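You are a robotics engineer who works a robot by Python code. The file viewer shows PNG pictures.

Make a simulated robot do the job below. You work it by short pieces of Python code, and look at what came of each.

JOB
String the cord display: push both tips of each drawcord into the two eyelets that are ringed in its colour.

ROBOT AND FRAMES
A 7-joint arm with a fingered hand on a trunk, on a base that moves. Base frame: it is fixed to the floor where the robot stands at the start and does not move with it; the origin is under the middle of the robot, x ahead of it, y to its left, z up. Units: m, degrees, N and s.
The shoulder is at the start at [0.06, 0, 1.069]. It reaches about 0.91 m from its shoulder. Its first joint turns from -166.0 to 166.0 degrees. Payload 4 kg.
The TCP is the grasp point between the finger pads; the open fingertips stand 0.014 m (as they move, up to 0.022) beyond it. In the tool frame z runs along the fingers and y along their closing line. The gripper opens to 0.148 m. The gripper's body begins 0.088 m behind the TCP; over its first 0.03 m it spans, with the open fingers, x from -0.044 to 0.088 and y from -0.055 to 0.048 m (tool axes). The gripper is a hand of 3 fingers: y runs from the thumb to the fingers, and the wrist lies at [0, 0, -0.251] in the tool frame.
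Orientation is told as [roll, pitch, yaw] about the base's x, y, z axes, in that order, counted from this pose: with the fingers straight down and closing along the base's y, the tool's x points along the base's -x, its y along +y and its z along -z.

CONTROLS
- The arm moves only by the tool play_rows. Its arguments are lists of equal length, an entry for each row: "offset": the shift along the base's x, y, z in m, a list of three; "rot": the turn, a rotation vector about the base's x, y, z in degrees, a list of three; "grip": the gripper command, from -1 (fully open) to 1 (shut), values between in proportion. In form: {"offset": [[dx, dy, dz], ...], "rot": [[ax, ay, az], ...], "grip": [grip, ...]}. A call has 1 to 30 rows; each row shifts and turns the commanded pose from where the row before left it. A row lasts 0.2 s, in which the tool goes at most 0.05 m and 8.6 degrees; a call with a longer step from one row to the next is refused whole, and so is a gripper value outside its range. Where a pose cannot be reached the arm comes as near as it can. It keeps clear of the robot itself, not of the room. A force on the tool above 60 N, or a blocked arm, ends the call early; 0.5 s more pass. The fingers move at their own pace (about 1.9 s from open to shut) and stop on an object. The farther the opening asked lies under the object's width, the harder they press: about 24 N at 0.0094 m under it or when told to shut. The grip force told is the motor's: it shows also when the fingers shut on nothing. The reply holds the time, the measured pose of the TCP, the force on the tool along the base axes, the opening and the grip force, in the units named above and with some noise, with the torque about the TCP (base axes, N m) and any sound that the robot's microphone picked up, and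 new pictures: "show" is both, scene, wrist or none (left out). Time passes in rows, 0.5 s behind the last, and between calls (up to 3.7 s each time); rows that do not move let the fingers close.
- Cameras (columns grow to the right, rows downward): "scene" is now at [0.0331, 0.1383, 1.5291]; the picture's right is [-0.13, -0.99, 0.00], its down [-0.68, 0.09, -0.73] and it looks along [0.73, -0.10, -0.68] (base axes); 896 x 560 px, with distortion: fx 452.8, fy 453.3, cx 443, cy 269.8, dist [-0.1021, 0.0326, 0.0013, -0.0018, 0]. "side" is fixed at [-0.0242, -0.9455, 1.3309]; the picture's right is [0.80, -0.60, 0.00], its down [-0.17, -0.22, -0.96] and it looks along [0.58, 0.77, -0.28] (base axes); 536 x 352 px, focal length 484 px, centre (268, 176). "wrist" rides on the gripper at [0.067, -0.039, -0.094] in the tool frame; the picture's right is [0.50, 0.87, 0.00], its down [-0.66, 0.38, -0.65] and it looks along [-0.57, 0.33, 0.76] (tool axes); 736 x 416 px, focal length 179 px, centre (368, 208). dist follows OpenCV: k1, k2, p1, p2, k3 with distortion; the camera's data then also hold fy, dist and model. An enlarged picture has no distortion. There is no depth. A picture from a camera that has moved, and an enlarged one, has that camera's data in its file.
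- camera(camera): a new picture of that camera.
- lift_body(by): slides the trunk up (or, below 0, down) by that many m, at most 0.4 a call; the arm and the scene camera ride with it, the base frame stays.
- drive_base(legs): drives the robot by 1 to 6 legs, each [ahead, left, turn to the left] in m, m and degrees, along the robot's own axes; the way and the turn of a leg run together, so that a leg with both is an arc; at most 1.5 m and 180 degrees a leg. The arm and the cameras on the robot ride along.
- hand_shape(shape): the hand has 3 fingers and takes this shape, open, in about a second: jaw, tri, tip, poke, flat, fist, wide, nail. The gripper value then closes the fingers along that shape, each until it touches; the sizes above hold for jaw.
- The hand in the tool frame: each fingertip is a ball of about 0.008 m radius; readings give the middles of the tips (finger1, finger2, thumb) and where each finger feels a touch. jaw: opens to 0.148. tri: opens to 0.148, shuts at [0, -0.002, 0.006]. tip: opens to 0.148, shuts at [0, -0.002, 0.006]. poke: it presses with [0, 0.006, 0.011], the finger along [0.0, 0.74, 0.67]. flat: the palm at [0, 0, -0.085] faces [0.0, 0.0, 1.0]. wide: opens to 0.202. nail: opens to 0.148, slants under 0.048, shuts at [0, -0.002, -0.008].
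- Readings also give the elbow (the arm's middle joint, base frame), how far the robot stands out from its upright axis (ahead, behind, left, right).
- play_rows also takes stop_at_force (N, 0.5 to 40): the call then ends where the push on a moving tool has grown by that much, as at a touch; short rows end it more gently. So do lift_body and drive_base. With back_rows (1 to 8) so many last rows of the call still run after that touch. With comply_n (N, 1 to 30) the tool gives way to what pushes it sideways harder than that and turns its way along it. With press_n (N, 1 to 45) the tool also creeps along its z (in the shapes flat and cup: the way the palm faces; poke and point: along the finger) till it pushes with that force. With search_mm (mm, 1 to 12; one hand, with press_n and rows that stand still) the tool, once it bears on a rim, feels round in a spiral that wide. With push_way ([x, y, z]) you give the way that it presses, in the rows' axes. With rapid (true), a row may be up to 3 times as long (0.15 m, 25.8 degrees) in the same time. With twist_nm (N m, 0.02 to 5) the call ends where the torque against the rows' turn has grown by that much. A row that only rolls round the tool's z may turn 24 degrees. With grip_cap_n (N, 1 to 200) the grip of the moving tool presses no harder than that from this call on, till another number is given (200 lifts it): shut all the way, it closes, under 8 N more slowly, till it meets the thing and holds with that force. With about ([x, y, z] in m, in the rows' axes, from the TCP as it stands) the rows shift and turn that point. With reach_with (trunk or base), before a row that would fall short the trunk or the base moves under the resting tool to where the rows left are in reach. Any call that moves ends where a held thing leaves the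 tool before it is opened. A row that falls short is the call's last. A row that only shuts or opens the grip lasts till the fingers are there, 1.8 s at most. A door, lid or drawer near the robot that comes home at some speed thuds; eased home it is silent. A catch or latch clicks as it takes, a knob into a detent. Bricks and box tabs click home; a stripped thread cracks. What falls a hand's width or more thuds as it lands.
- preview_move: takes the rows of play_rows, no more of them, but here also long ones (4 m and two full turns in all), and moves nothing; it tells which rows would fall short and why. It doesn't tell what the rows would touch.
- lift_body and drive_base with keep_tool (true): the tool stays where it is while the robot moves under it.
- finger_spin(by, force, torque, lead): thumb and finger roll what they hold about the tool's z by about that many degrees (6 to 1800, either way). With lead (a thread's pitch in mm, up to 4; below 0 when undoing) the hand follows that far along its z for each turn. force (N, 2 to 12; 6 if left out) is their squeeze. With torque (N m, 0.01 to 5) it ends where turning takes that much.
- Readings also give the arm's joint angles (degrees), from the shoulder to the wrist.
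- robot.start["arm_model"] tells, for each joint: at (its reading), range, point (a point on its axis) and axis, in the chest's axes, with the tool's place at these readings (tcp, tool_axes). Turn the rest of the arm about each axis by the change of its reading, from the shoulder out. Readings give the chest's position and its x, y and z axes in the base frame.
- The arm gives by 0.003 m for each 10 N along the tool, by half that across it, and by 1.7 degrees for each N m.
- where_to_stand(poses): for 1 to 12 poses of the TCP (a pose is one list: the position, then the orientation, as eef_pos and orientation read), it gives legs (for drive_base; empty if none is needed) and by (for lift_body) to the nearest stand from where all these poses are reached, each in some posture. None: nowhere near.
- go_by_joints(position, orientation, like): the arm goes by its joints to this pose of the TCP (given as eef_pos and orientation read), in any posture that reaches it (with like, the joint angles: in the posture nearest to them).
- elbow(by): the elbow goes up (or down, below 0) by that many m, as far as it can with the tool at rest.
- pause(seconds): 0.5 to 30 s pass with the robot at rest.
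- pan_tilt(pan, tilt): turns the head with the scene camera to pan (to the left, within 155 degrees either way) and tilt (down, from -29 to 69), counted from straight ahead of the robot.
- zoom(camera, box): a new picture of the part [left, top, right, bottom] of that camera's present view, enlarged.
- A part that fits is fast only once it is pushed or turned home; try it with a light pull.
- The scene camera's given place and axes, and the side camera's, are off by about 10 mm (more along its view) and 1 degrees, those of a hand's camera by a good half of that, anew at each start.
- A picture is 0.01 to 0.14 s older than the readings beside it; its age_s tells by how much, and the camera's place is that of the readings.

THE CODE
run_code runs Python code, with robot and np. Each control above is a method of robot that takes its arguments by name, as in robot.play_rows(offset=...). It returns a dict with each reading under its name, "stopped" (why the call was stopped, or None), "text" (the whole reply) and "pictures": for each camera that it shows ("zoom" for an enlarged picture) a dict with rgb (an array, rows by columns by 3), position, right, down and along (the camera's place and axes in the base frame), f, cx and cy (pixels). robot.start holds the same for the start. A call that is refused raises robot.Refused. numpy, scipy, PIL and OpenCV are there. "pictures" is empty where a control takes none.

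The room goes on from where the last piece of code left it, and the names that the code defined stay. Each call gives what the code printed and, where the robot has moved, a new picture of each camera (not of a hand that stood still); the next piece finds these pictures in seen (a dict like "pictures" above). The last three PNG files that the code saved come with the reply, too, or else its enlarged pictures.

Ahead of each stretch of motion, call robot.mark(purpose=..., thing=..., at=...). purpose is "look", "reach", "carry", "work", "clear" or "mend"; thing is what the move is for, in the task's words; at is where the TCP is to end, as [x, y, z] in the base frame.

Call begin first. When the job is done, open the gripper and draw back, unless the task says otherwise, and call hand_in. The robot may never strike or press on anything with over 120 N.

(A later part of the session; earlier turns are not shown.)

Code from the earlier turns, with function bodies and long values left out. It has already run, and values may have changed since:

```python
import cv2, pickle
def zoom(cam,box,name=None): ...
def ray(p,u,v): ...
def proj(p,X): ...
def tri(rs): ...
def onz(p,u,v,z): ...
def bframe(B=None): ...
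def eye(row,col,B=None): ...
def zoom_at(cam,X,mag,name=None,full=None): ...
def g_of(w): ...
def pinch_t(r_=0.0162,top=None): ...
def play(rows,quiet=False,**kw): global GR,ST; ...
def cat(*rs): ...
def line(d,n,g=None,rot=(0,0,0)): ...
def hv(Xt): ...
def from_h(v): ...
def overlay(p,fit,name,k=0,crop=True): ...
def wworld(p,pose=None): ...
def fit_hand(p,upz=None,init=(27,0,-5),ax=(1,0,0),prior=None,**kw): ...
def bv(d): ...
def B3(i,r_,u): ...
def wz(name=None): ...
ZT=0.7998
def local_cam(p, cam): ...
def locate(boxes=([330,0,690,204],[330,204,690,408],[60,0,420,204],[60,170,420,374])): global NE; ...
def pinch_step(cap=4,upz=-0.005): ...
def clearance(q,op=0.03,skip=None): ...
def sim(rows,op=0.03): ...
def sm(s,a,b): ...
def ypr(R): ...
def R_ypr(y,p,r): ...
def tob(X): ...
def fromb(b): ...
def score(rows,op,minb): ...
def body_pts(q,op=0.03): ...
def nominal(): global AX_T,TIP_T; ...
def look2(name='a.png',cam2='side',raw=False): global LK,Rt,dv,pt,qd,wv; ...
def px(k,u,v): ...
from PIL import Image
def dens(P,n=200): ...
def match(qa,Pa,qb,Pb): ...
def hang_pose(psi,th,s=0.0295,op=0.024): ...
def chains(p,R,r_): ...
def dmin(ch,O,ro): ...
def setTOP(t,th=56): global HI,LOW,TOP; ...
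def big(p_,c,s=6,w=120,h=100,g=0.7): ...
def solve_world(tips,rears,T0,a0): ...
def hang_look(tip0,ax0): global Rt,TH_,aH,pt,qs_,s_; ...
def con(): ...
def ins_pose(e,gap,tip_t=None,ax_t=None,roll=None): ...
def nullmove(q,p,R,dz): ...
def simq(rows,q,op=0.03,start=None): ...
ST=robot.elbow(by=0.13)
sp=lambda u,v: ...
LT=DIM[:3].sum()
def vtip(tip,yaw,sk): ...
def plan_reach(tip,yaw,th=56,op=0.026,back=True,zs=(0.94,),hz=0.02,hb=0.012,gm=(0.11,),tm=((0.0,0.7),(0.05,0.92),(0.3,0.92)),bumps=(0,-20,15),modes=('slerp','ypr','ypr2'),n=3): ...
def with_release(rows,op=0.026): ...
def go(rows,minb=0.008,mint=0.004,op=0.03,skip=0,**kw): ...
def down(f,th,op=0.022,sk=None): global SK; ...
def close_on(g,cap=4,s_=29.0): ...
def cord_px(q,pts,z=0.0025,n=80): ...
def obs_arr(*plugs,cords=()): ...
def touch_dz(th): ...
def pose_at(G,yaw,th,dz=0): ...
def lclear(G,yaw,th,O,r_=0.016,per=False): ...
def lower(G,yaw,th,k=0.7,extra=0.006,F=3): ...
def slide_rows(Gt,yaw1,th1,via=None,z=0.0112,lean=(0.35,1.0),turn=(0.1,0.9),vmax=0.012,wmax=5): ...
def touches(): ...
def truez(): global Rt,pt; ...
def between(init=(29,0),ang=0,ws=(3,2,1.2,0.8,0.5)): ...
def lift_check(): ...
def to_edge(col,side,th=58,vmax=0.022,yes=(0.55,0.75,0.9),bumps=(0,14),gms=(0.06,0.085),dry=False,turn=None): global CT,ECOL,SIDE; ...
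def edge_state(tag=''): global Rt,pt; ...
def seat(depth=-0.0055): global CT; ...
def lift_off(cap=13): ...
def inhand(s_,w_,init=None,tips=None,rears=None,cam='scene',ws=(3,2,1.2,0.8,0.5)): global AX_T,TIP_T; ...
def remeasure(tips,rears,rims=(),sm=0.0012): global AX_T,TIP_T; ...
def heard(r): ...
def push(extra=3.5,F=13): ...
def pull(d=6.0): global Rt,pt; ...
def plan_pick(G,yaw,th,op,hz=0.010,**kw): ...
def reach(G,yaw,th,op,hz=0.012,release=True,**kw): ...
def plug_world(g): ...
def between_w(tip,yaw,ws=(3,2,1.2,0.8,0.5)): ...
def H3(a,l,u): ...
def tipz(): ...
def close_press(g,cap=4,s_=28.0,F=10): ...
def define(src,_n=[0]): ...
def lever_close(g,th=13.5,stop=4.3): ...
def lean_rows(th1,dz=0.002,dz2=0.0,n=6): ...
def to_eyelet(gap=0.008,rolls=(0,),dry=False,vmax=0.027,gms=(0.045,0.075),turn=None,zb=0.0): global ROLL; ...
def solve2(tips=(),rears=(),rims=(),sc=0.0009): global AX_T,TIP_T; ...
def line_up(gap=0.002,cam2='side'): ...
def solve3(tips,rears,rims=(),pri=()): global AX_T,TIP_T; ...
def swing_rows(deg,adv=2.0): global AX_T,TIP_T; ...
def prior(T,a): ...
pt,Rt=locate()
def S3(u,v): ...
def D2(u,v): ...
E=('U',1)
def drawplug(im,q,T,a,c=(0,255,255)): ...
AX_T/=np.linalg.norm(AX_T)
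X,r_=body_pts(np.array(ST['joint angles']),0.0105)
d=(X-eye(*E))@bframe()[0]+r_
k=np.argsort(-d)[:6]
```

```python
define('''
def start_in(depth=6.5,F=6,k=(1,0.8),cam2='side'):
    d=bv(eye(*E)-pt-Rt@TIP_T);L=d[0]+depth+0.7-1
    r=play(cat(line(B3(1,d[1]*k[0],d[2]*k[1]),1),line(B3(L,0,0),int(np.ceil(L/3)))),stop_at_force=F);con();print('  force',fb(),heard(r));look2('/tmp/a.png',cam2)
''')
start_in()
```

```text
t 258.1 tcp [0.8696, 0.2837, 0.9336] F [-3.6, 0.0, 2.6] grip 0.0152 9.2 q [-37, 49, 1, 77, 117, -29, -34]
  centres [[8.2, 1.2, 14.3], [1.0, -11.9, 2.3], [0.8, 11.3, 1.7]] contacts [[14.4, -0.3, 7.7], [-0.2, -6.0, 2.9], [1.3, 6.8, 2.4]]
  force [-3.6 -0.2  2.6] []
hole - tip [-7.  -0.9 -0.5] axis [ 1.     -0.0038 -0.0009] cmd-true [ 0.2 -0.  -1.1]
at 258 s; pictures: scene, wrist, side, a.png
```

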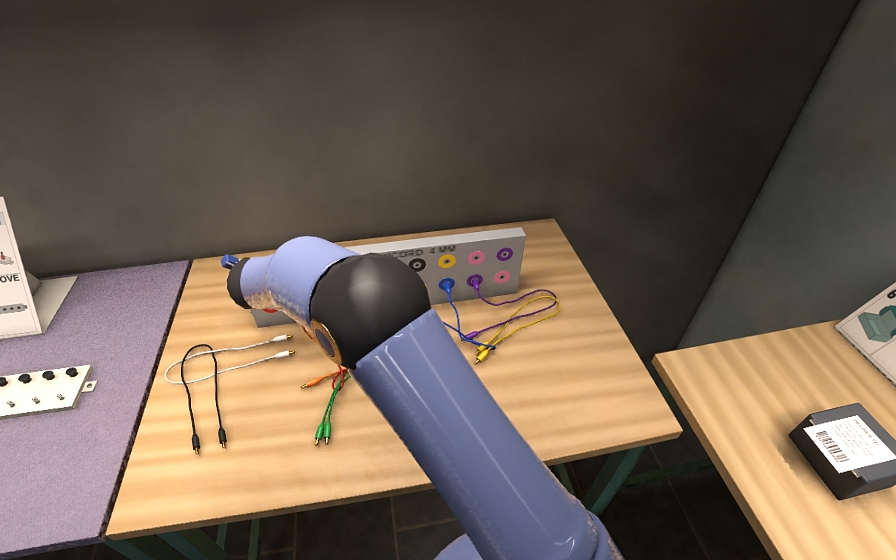

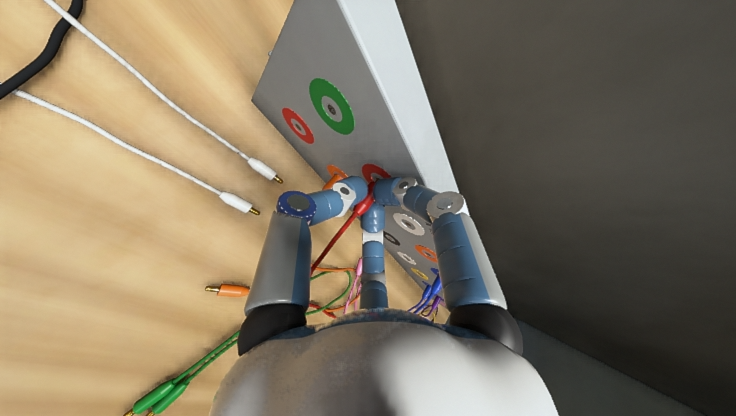

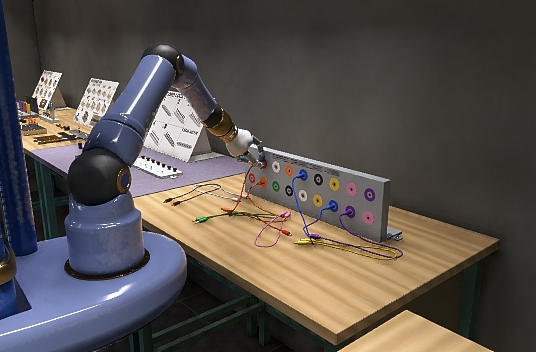

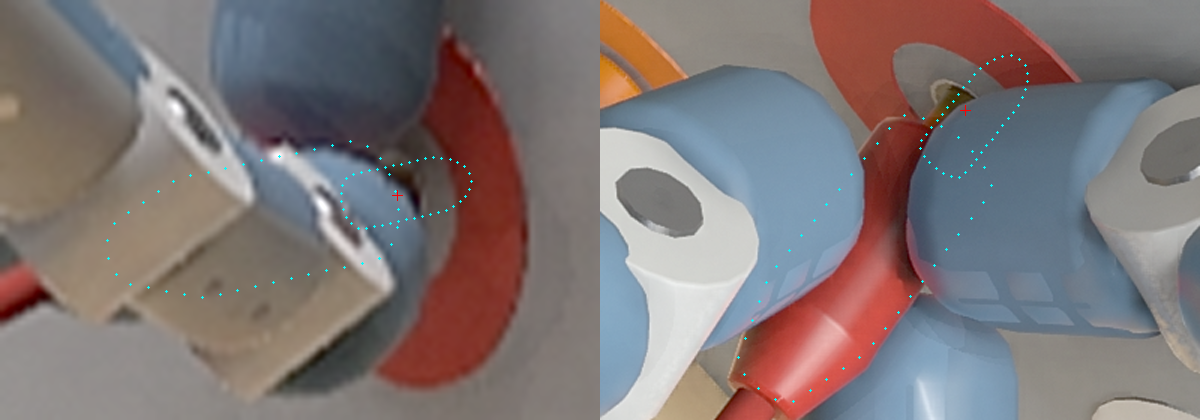

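```python
define('''
def regrip2(depth,s=28.0,off=23,cap=13,dry=False,op=0.0165,cam2='side'):
    global TIP_T,AX_T
    n,rv,u=bframe();a=n+0.04*u;a/=np.linalg.norm(a);T=eye(*E)+a*depth/1000
    p,R=cur();z=Rt[:,2];ang=np.degrees(np.arccos(z@a));k=np.cross(z,a);k/=np.linalg.norm(k);dR=rod(k,np.radians(max(0,ang-off)))
    R2=dR@Rt;c=np.array([0,0,0.006]);p2=T-a*s/1000-R2@c;G0=p+R@c;G1=p+(p2-pt)+dR@R@c;w=[]
    for t,t2 in((0.08,0.0),(0.4,0.35),(0.75,0.75),(1,1)):
        Rw=slerpR(R,dR@R,t);w.append((G0+(G1-G0)*t2-Rw@c+(B3(-0.8,0,0) if 0<t2<1 else 0),Rw))
    P=[(p,R)]+w;rows=dict(offset=[(P[i+1][0]-P[i][0]).tolist() for i in range(4)],rot=[Rot.from_matrix(P[i+1][1]@P[i][1].T).as_rotvec(degrees=True).tolist() for i in range(4)],grip=[g_of(op)]*4)
    rows=cat(rows,line([0,0,0],1,g_of(0.011)),line([0,0,0],1,1.0))
    if dry:print(chk(rows,0.016)[:,0].round(4));return
    robot.mark(purpose='work',thing=COL+' drawcord tip, gripped deeper for the push into its eyelet',at=p2.tolist())
    go(rows,minb=-0.012,op=0.016,grip_cap_n=cap);TIP_T,AX_T=R2.T@(T-p2),R2.T@a;con();print('  force',fb());look2('/tmp/a.png',cam2)
''')
regrip2(6.0,dry=True)
```

```text
rows 6 clear board -0.006 table 0.102 ik True min|q6| 22 end [-60, 56, -28, 90, 65, -29, 39]
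[-0.0056  0.0001  0.0042  0.0061  0.0061  0.0061]
at 258 s; pictures: none, as the robot has not moved
```

```python
regrip2(6.0)
```

```text
rows 6 clear board -0.006 table 0.102 ik True min|q6| 22 end [-60, 56, -28, 90, 65, -29, 39]
t 260.9 tcp [0.865, 0.2836, 0.9252] F [1.4, 0.1, 1.2] grip 0.0151 10.0 q [-58, 55, -25, 91, 63, -31, 38]
  centres [[12.3, 0.7, 17.3], [-0.3, -9.7, 2.8], [-0.0, 10.6, 2.5]] contacts [[11.0, 0.3, 11.7], [0.6, -4.4, 5.0], [0.8, 4.9, 4.1]]
  force [1.1 0.2 2.1]
hole - tip [-6.4 -0.2  0.2] axis [0.9991 0.0035 0.0412] cmd-true [-0.1 -0.1 -0.7]
at 261 s; pictures: scene, wrist, side, a.png
```

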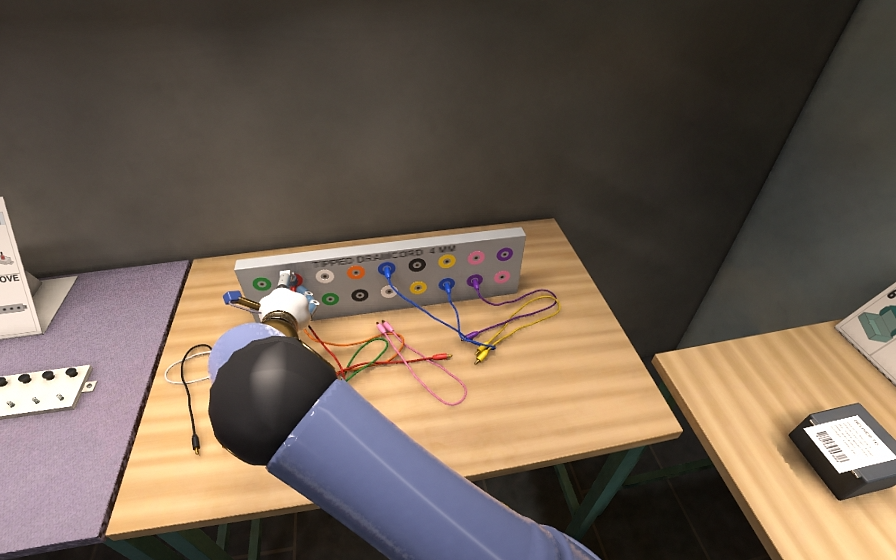

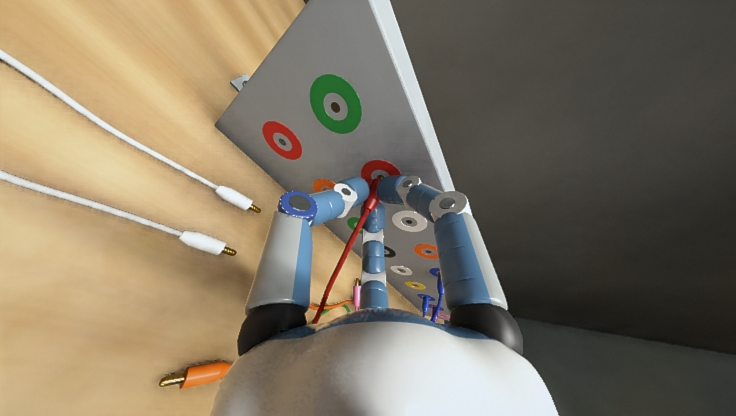

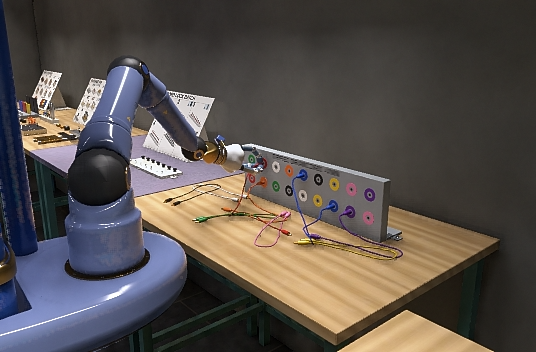

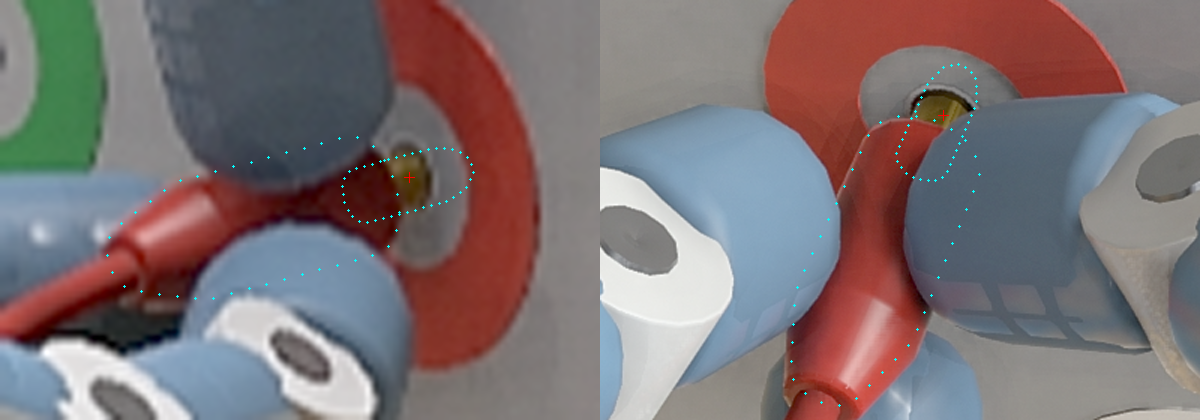

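```python
define('''
def home(extra=3.6,F=13):
    d=bv(eye(*E)-pt-Rt@TIP_T);L=d[0]+12.4+extra
    r=play(line(B3(L,0,0.8),int(np.ceil(L/2.7))),stop_at_force=F);con();print('  force',fb(),heard(r));look2('/tmp/a.png');must(heard(r),'no snap')
    pull(1.8+abs(fb()[0])*0.55)
''')
home()
```

```text
t 262.1 tcp [0.8714, 0.2844, 0.9262] F [-7.6, 0.0, 3.2] grip 0.0152 13.2 q [-58, 56, -25, 89, 64, -30, 37] heard: snap
  centres [[10.2, 0.4, 17.0], [0.0, -8.9, 2.5], [-0.0, 10.6, 2.5]] contacts [[11.7, 0.7, 11.2], [0.7, -5.3, 5.5], [1.6, 6.2, 4.5]]
  force [-7.6 -0.5  3.2] ['heard: snap']
hole - tip [-13.4   0.1  -0.9] axis [0.9992 0.0037 0.0395] cmd-true [ 2.4  0.2 -1. ]
t 262.9 tcp [0.8701, 0.2837, 0.9256] F [1.9, 2.0, 0.4] grip 0.0152 12.5 q [-58, 56, -25, 89, 63, -30, 38]
  pull 2.0 N, hole-tip [-12.7  -0.6  -0.6]
5 done
at 263 s; pictures: scene, wrist, side, a.png
```

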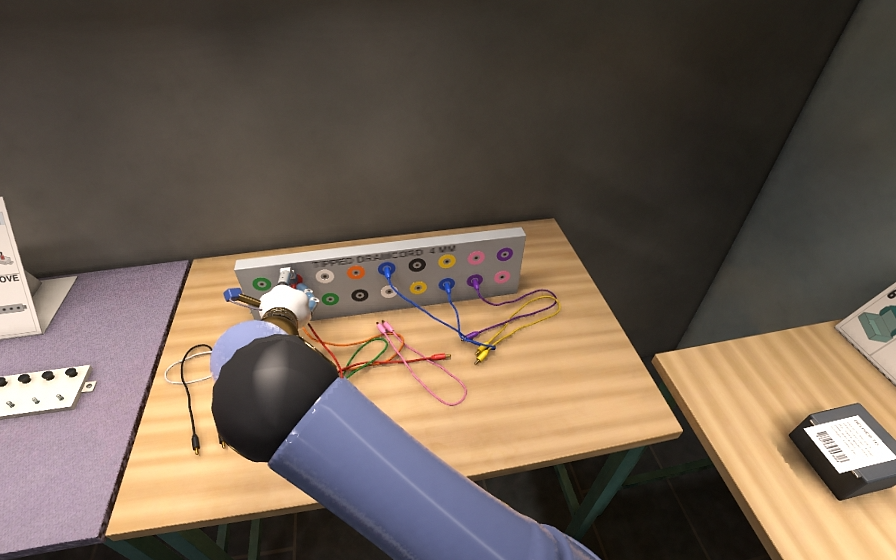

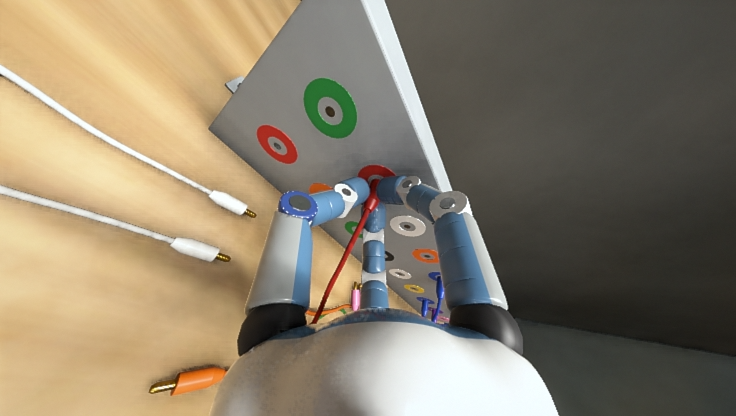

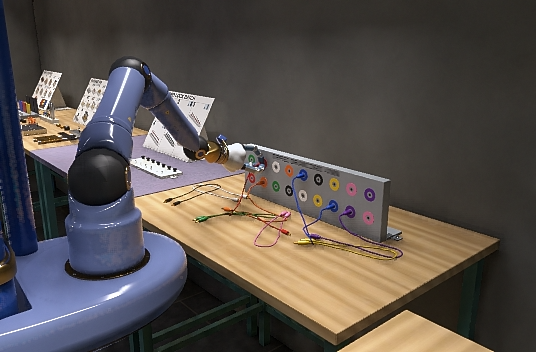

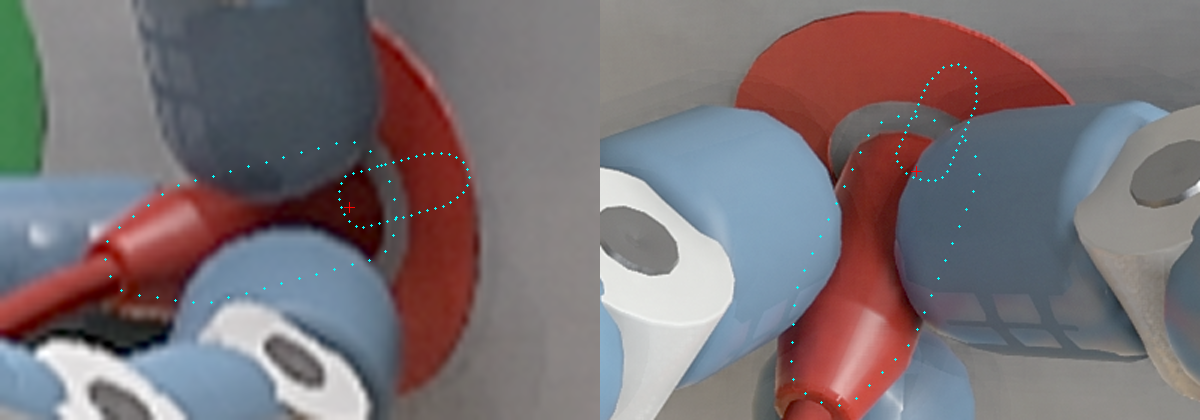

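```python
s_=zoom('scene',[325,310,474,403],'/tmp/a.png')
d_=zoom('side',[185,190,305,268]);Image.fromarray(d_['rgb']).resize((1340,880),Image.BICUBIC).save('/tmp/b.png')
```

```text
at 263 s; pictures: a.png, b.png
```

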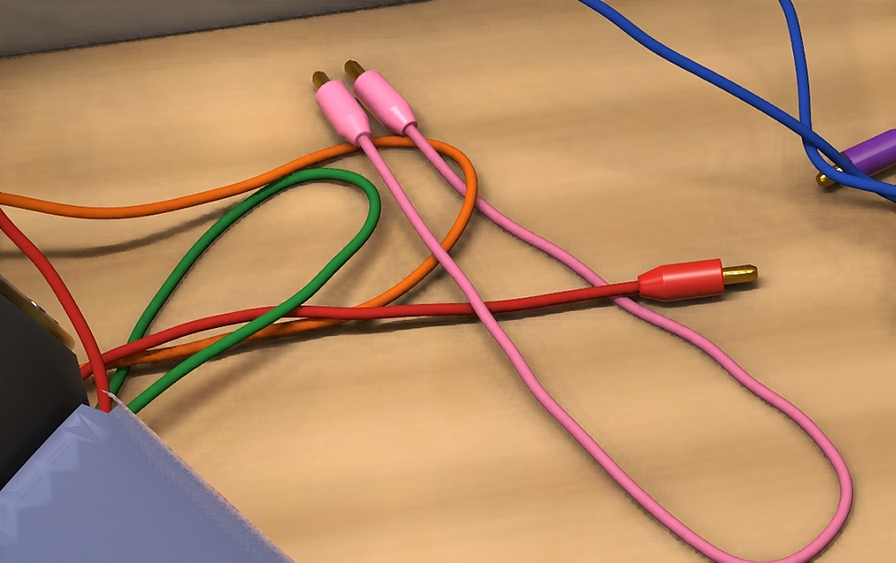

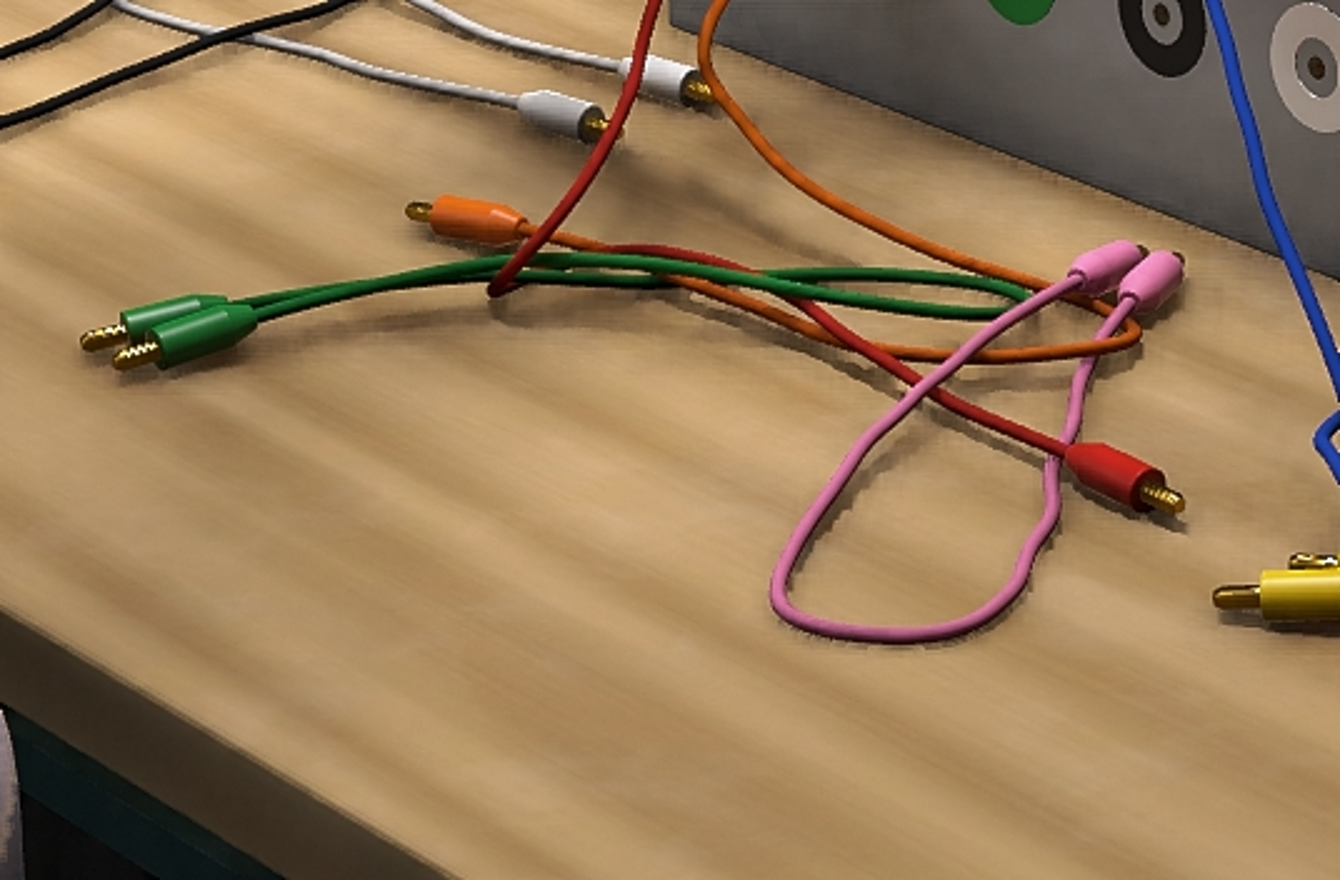

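```python
qs=local_cam(s_,'scene');qd=local_cam(d_,'side')
def curve3(qa,A,qb,B):
    # triangulate polyline A (camera a) against polyline B (camera b)
    B=np.array(B,float);t=np.linspace(0,len(B)-1,300);Bd=np.stack([np.interp(t,np.arange(len(B)),B[:,k]) for k in(0,1)],1);rb=[ray(qb,*b) for b in Bd];out=[]
    for a in A:
        ra=ray(qa,*a);c=[tri([ra,r]) for r in rb];c=[x for x in c if -0.004<x[0][2]-ZT<0.15];k=int(np.argmin([x[1][0] for x in c]));out.append(c[k][0]);print('  ',a,c[k][0].round(4),'h %.1f'%((c[k][0][2]-ZT)*1000),'e %.1f'%(c[k][1][0]*1000))
    return np.array(out)
D=lambda L:[(u/2.5,v/2.5) for u,v in L]
print('pinkL');PL=curve3(qs,[(363,139),(380,170),(402,203),(442,256),(480,308),(540,395)],qd,D([(1080,275),(1040,297),(1000,322),(965,353),(920,391),(870,438),(835,490),(790,560)]))
print('pinkR');PR=curve3(qs,[(409,129),(435,160),(465,190),(520,233)],qd,D([(1130,300),(1105,333),(1085,370),(1074,420),(1055,470)]))
print('green');curve3(qs,[(345,176),(374,200),(365,235)],qd,D([(900,272),(980,280),(1025,295),(1020,308),(985,315),(900,310)]))
print(onz(qs,318,75,ZT+0.0056),onz(qs,350,64,ZT+0.0056))
Image.fromarray(np.zeros((8,8,3),'uint8')).save('/tmp/a.png')
```

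```text
pinkL
   (363, 139) [0.8319 0.1163 0.8102] h 10.4 e 0.1
   (380, 170) [0.8172 0.1109 0.8104] h 10.6 e 0.0
   (402, 203) [0.8015 0.1039 0.811 ] h 11.2 e 0.1
   (442, 256) [0.7776 0.0915 0.8107] h 10.9 e 0.0
   (480, 308) [0.7555 0.0802 0.8099] h 10.1 e 0.1
   (540, 395) [0.7219 0.0632 0.8062] h 6.4 e 0.0
pinkR
   (409, 129) [0.8375 0.1003 0.8066] h 6.8 e 0.0
   (435, 160) [0.8239 0.092  0.8049] h 5.1 e 0.0
   (465, 190) [0.8108 0.0824 0.8031] h 3.3 e 0.0
   (520, 233) [0.792  0.0648 0.8005] h 0.7 e 0.0
green
   (345, 176) [0.8202 0.1232 0.8054] h 5.6 e 0.0
   (374, 200) [0.8067 0.1135 0.8075] h 7.7 e 0.0
   (365, 235) [0.7905 0.1169 0.8096] h 9.8 e 0.0
[0.8677 0.1318 0.8054] [0.8716 0.1202 0.8054]
at 263 s; pictures: a.png
```

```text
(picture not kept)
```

```python
COL='pink';G=np.array([0.8205,0.1121]);yP=21
rows,pg=plan_pick(G,yP,42,0.018,hz=0.016,back=True,n=2,zs=(0.92,0.94))
rows=with_release(rows,0.018);N=len(rows['grip']);rows['grip']=rows['grip'][:2]+[g_of(0.024)]*(N-5)+[g_of(0.018),g_of(0.014),g_of(0.014)]
robot.mark(purpose='reach',thing='pink drawcord, behind its left tip',at=pg.tolist())
go(rows,minb=0.004,op=0.018,skip=1,grip_cap_n=4);E=('L',8);truez()
w_=wz('/tmp/a.png');print([hv(Rt.T@(x-pt)) for x in PL[:3]])
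```

```text
plan 43.7 ('ypr', 0.92, 0.11, 0.3, 0.92, 15) [-24.  43. -10. 110. -27. -17.  87.] 11 14.0 [0.029 0.016]
  plan 42.8 ('ypr', 0.92, 0.11, 0.05, 0.92, 15) [-23.  43.  -9. 110. -26. -17.  86.] 11 11.0 [0.028 0.016]
  rows 12 clear board 0.004 table 0.016 ik True min|q6| 14 end [-24, 43, -10, 110, -27, -17, 87]
t 265.8 tcp [0.8215, 0.1114, 0.8361] F [0.1, 0.1, -0.2] grip 0.0164 3.2 q [-22, 43, -8, 110, -26, -17, 85]
  true z of tips [41.9, 29.1, 27.7] contacts [] cmd-true [-0.3  1.2 -0.2]
[array([ 12.3,   0.9, -16.6]), array([ -3.4,   1.1, -16.4]), array([-20.5,   0.3, -15.8])]
at 266 s; pictures: scene, wrist, side, a.png
```

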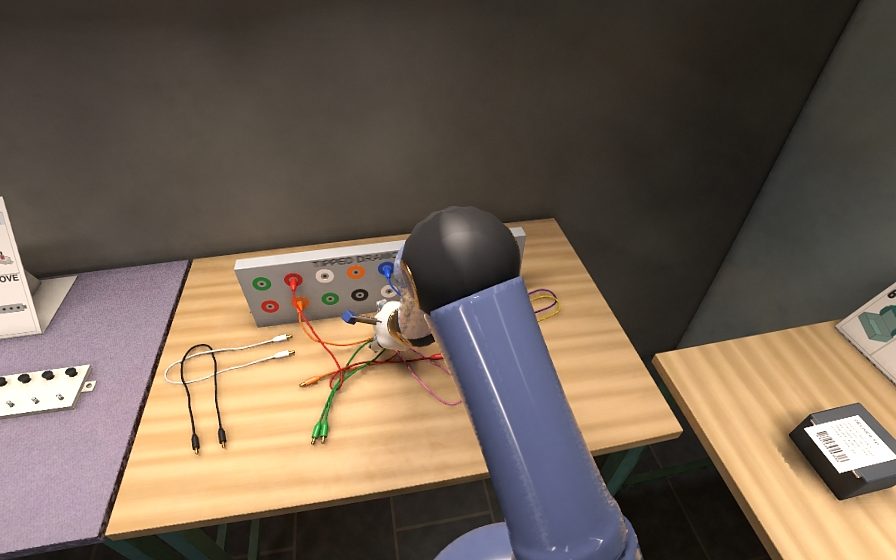

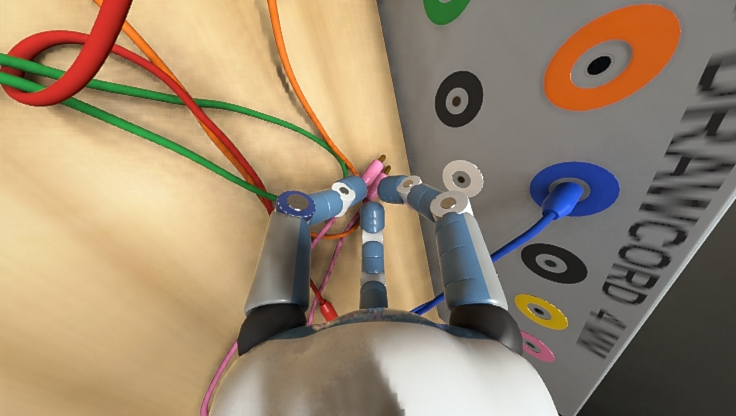

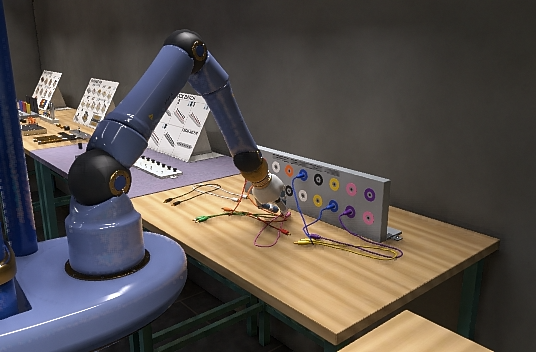

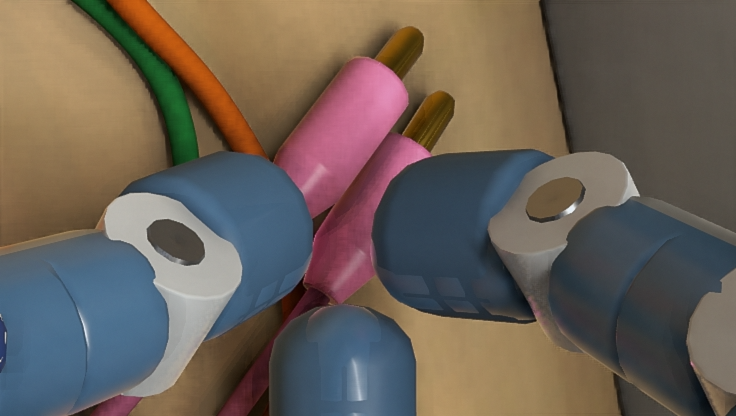

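```python
r=play(cat(line(H3(0,1,-10),2,g_of(0.013)),line(H3(0,0,-5),1,g_of(0.012)),line(H3(0,0,-2.8),1,g_of(0.012)),line([0,0,0],1,g_of(0.004))),grip_cap_n=5);con();truez();w_=wz('/tmp/a.png');print(ST['touch'])
```

```text
t 268.0 tcp [0.8219, 0.1138, 0.819] F [-0.9, 0.8, 0.4] grip 0.0078 3.6 q [-23, 45, -9, 110, -24, -19, 84]
  centres [[9.2, -0.8, 11.7], [2.4, -9.0, 2.9], [1.3, 8.1, 2.8]] contacts [[10.9, -1.7, 6.1]]
  true z of tips [21.5, 12.7, 12.6] contacts [15.8] cmd-true [-0.1  0.4 -0.7]
[[0.0027, 0.0035, 0.0086], None, None]
at 268 s; pictures: scene, wrist, side, a.png
```

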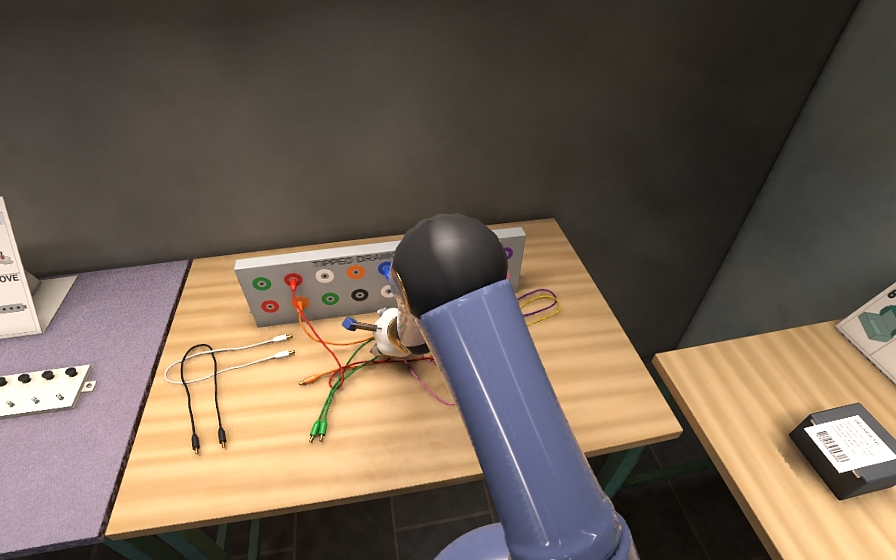

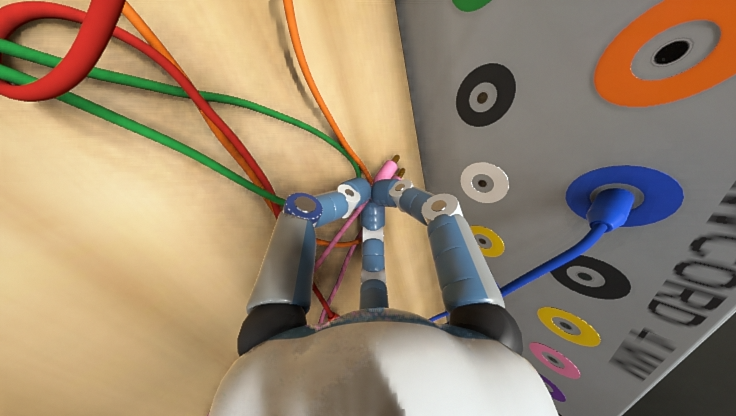

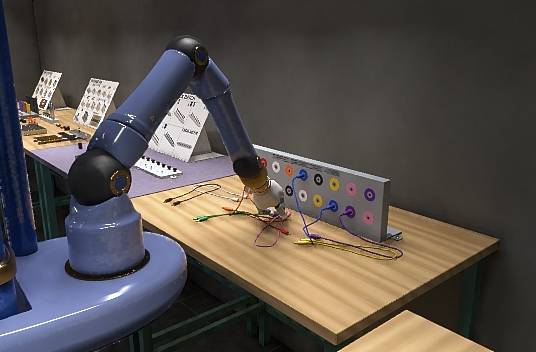

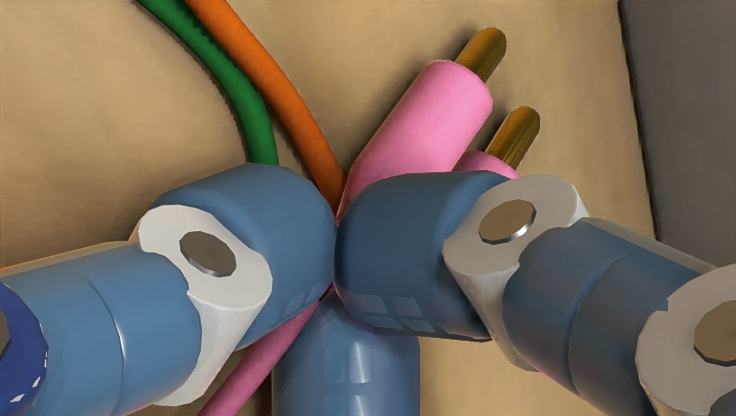

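```python
d_=zoom_at('side',np.r_[G,ZT+0.01],6);qd=local_cam(d_,'side');Image.fromarray(big(d_,proj(qd,np.r_[G,ZT+0.01])[0],5,200,130)).save('/tmp/b.png')
w2=zoom('wrist',[280,190,403,260]);qw=wworld(w2,(pt,Rt));im=w2['rgb'].copy()
for x in PL[:4]:cv2.circle(im,tuple(int(v) for v in proj(qw,x)[0]),4,(0,255,255),-1)
Image.fromarray(im).save('/tmp/a.png')
```

```text
origin 168 112 5
at 268 s; pictures: b.png, a.png
```

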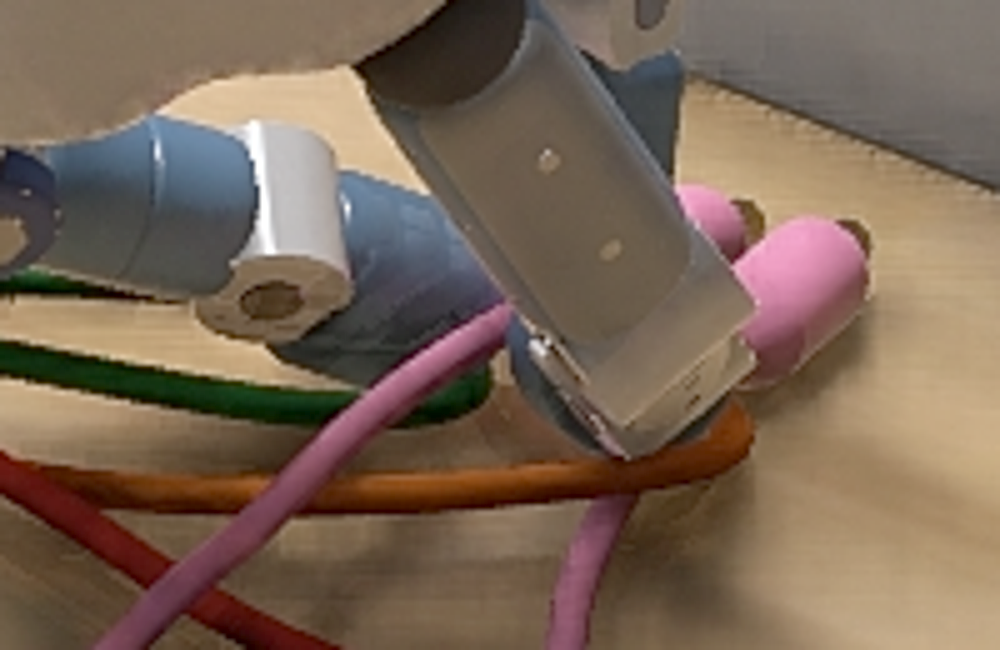

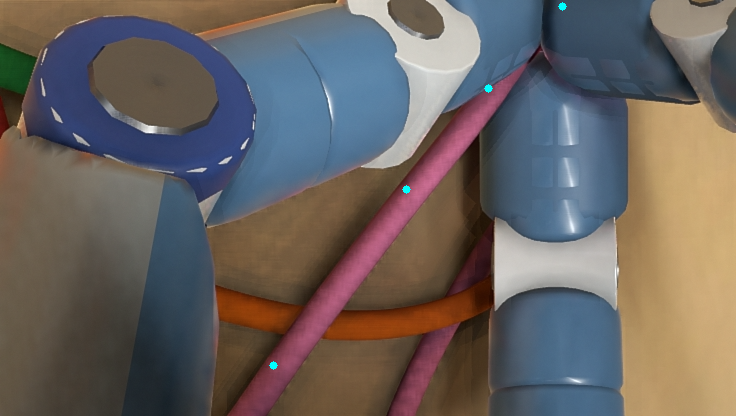

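```python
robot.mark(purpose='carry',thing='pink drawcord tip, out to open table',at=[0.665,0.09,0.82])
r=play(cat(line(H3(-2,0,6),1,1.0),line(H3(-8,0,12),2,1.0)),grip_cap_n=5);con();w_=wz('/tmp/a.png')
d_=zoom_at('side',np.r_[G,ZT+0.02],6,'/tmp/b.png')
```

```text
t 269.3 tcp [0.8129, 0.1104, 0.8366] F [0.5, 0.4, 0.5] grip 0.0073 3.2 q [-23, 42, -9, 112, -24, -18, 84]
  centres [[9.2, -0.8, 11.7], [2.4, -9.0, 2.9], [1.3, 8.1, 2.8]] contacts []
at 269 s; pictures: scene, wrist, side, a.png, b.png
```

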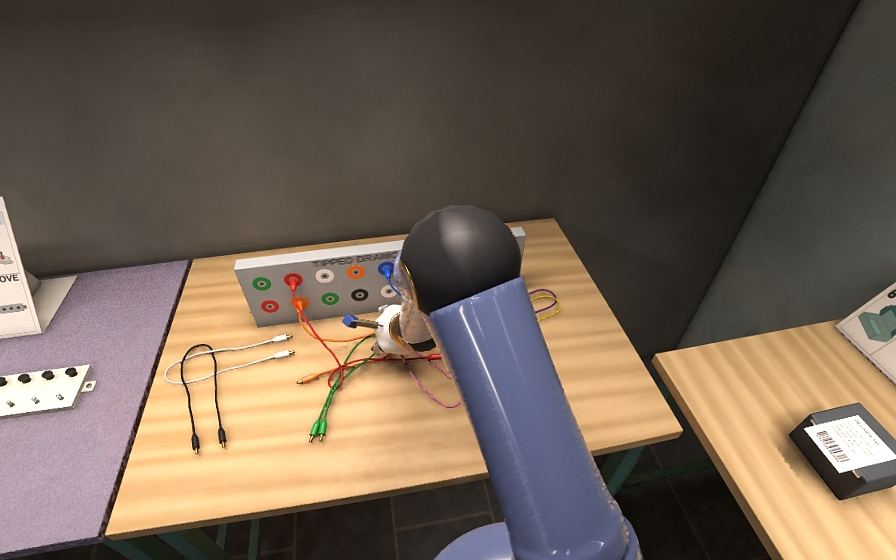

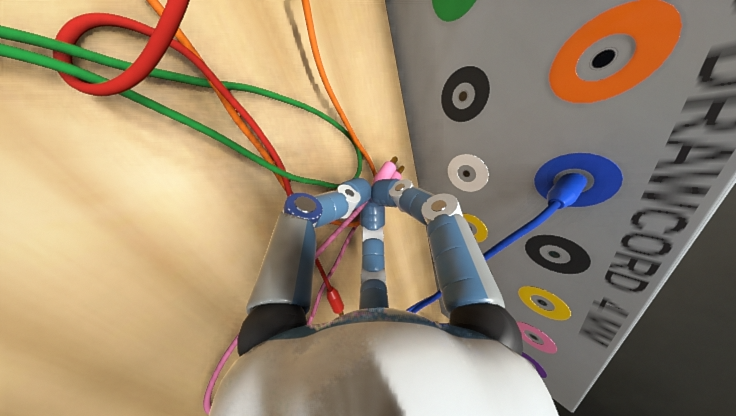

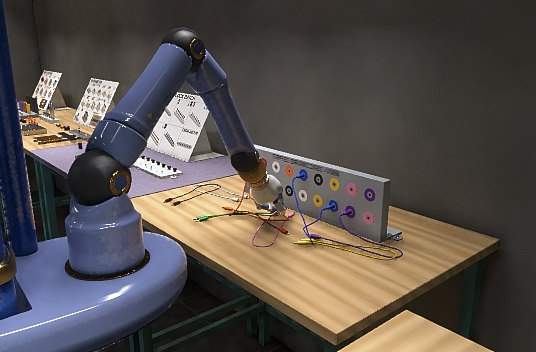

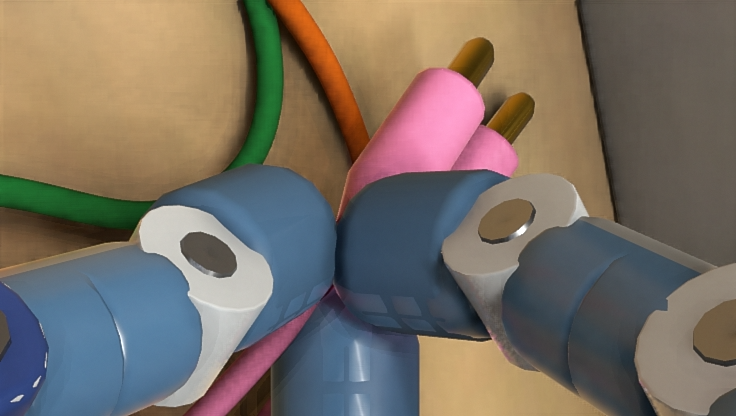

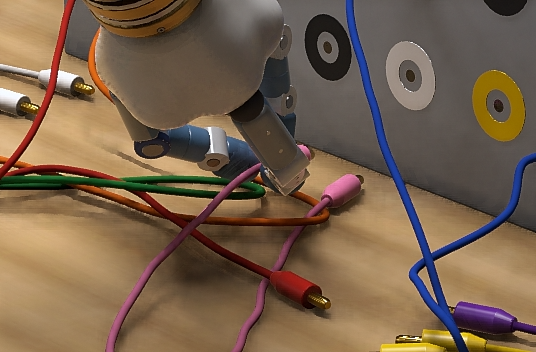

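```python
E=('U',7);pt,Rt=locate();w_=wz()
ft=np.array(ST['fingertips']);m=(ft[1]+ft[2])/2+from_h([0,0,-1.5])/1000
def prior(T,a):
    c=T+a*((m-T)@a);return list((c-m)/0.0012)
g=fit_hand(w_,None,init=(50,1,-5),ax=(1,0.02,-0.15),prior=prior,ws=(3,2,1.2,0.8,0.5));overlay(g['q'],g,'/tmp/a.png');print(hv(g['T']-LT*g['a']))
d_=zoom_at('side',pt+Rt@g['T'],6);qd=local_cam(d_,'side');im=d_['rgb'].copy();drawplug(im,qd,pt+Rt@g['T'],Rt@g['a']);Image.fromarray(im).resize((1072,704),Image.BICUBIC).save('/tmp/b.png')
```

```text
tip [ 55.1  -1.9 -11.8] at 27 [29.  -1.9 -5.1] yaw -0.2 pitch -14.5 83 64 
[17.  -1.8 -2. ]
at 269 s; pictures: a.png, b.png
```

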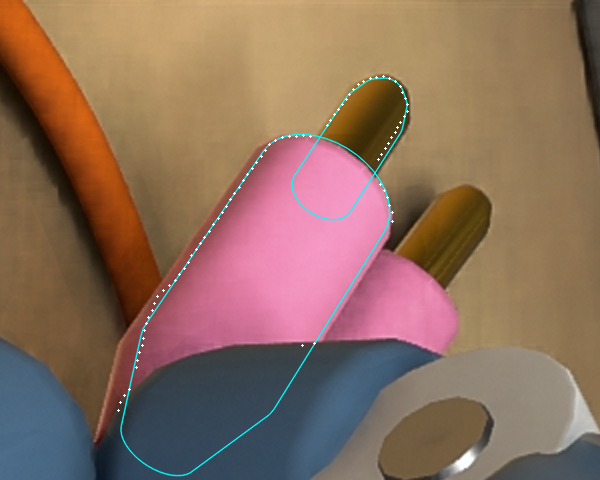

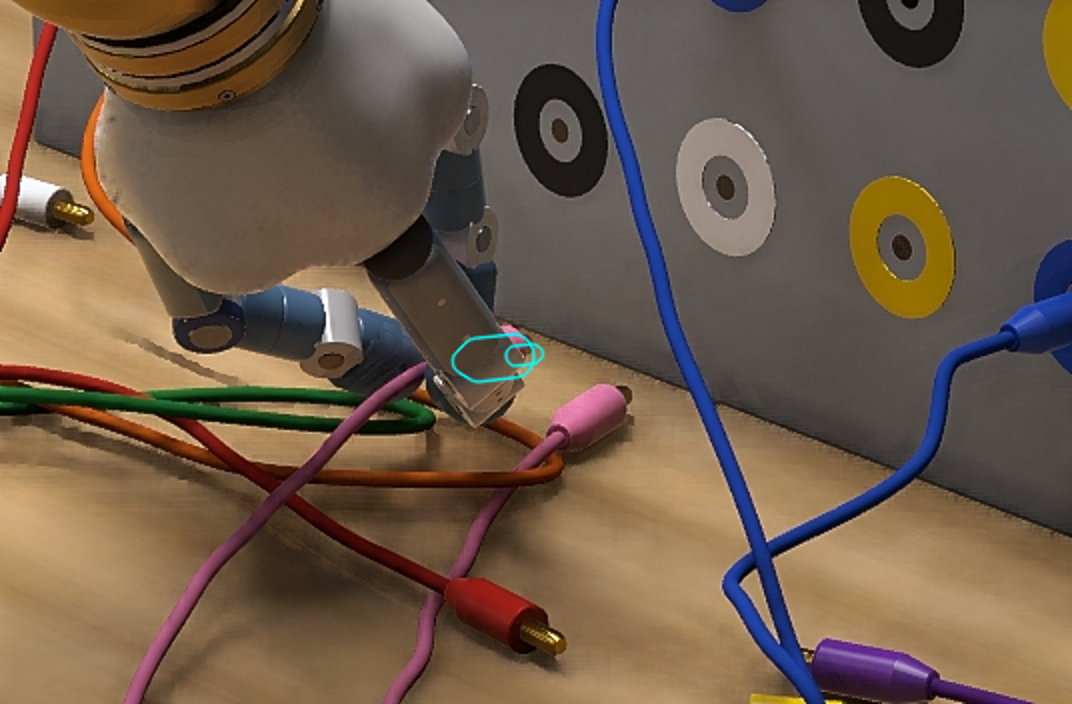

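```python
TIP_T=pinch_t()+from_h([51.5,0,-7.5])/1000;AX_T=from_h([1,0,-0.19]);AX_T/=np.linalg.norm(AX_T)
for rl in (0,20,-20):rows=to_eyelet(0.015,rolls=(rl,),dry=True,gms=(0.10,),zb=0.012)
```

```text
plan 42.9 (0, 0.25, 0.9, 0, 0.1)
  rows 14 clear board 0.043 table 0.029 ik True min|q6| 18 end [-9, 32, -17, 118, -29, -25, 88]
  plan 41.5 (20, 0.05, 0.6, 0, 0.1)
  rows 14 clear board 0.043 table 0.029 ik True min|q6| 18 end [-34, 38, -38, 119, -4, -24, 65]
  plan 45.8 (-20, 0.25, 0.9, 0, 0.1)
  rows 14 clear board 0.043 table 0.029 ik True min|q6| 18 end [10, 33, -4, 116, -53, -33, 116]
at 269 s; pictures: none, as the robot has not moved
```

```python
define('''
def carry(gap=0.012,cap=9,nt=2,**kw):
    rows=to_eyelet(gap,dry=True,**kw)
    robot.mark(purpose='carry',thing=COL+' drawcord tip',at=ins_pose(E,gap)[0].tolist())
    go(rows,minb=0.002,mint=-0.002,op=0.012,grip_cap_n=cap);con();look2('/tmp/a.png');must(ntouch()>=nt,'lost')
''')
carry(0.015,cap=6,nt=0,rolls=(0,),gms=(0.10,),zb=0.012)
d_=zoom_at('side',eye(*E)-B3(30,0,0),5,'/tmp/b.png')
```

```text
plan 42.9 (0, 0.25, 0.9, 0, 0.1)
  rows 14 clear board 0.043 table 0.029 ik True min|q6| 18 end [-9, 32, -17, 118, -29, -25, 88]
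  rows 14 clear board 0.043 table 0.029 ik True min|q6| 18 end [-9, 32, -17, 118, -29, -25, 88]
t 272.6 tcp [0.8478, -0.0892, 0.9335] F [0.8, 0.6, -0.2] grip 0.0043 6.2 q [-8, 31, -16, 118, -29, -24, 89]
  centres [[7.6, 0.2, 10.6], [3.0, -7.9, 3.9], [2.3, 6.9, 2.7]] contacts []
hole - tip [14.7  0.4 -1.1] axis [ 1.     -0.002  -0.0021] cmd-true [-0.3  0.3 -1.3]
at 273 s; pictures: scene, wrist, side, a.png, b.png
```

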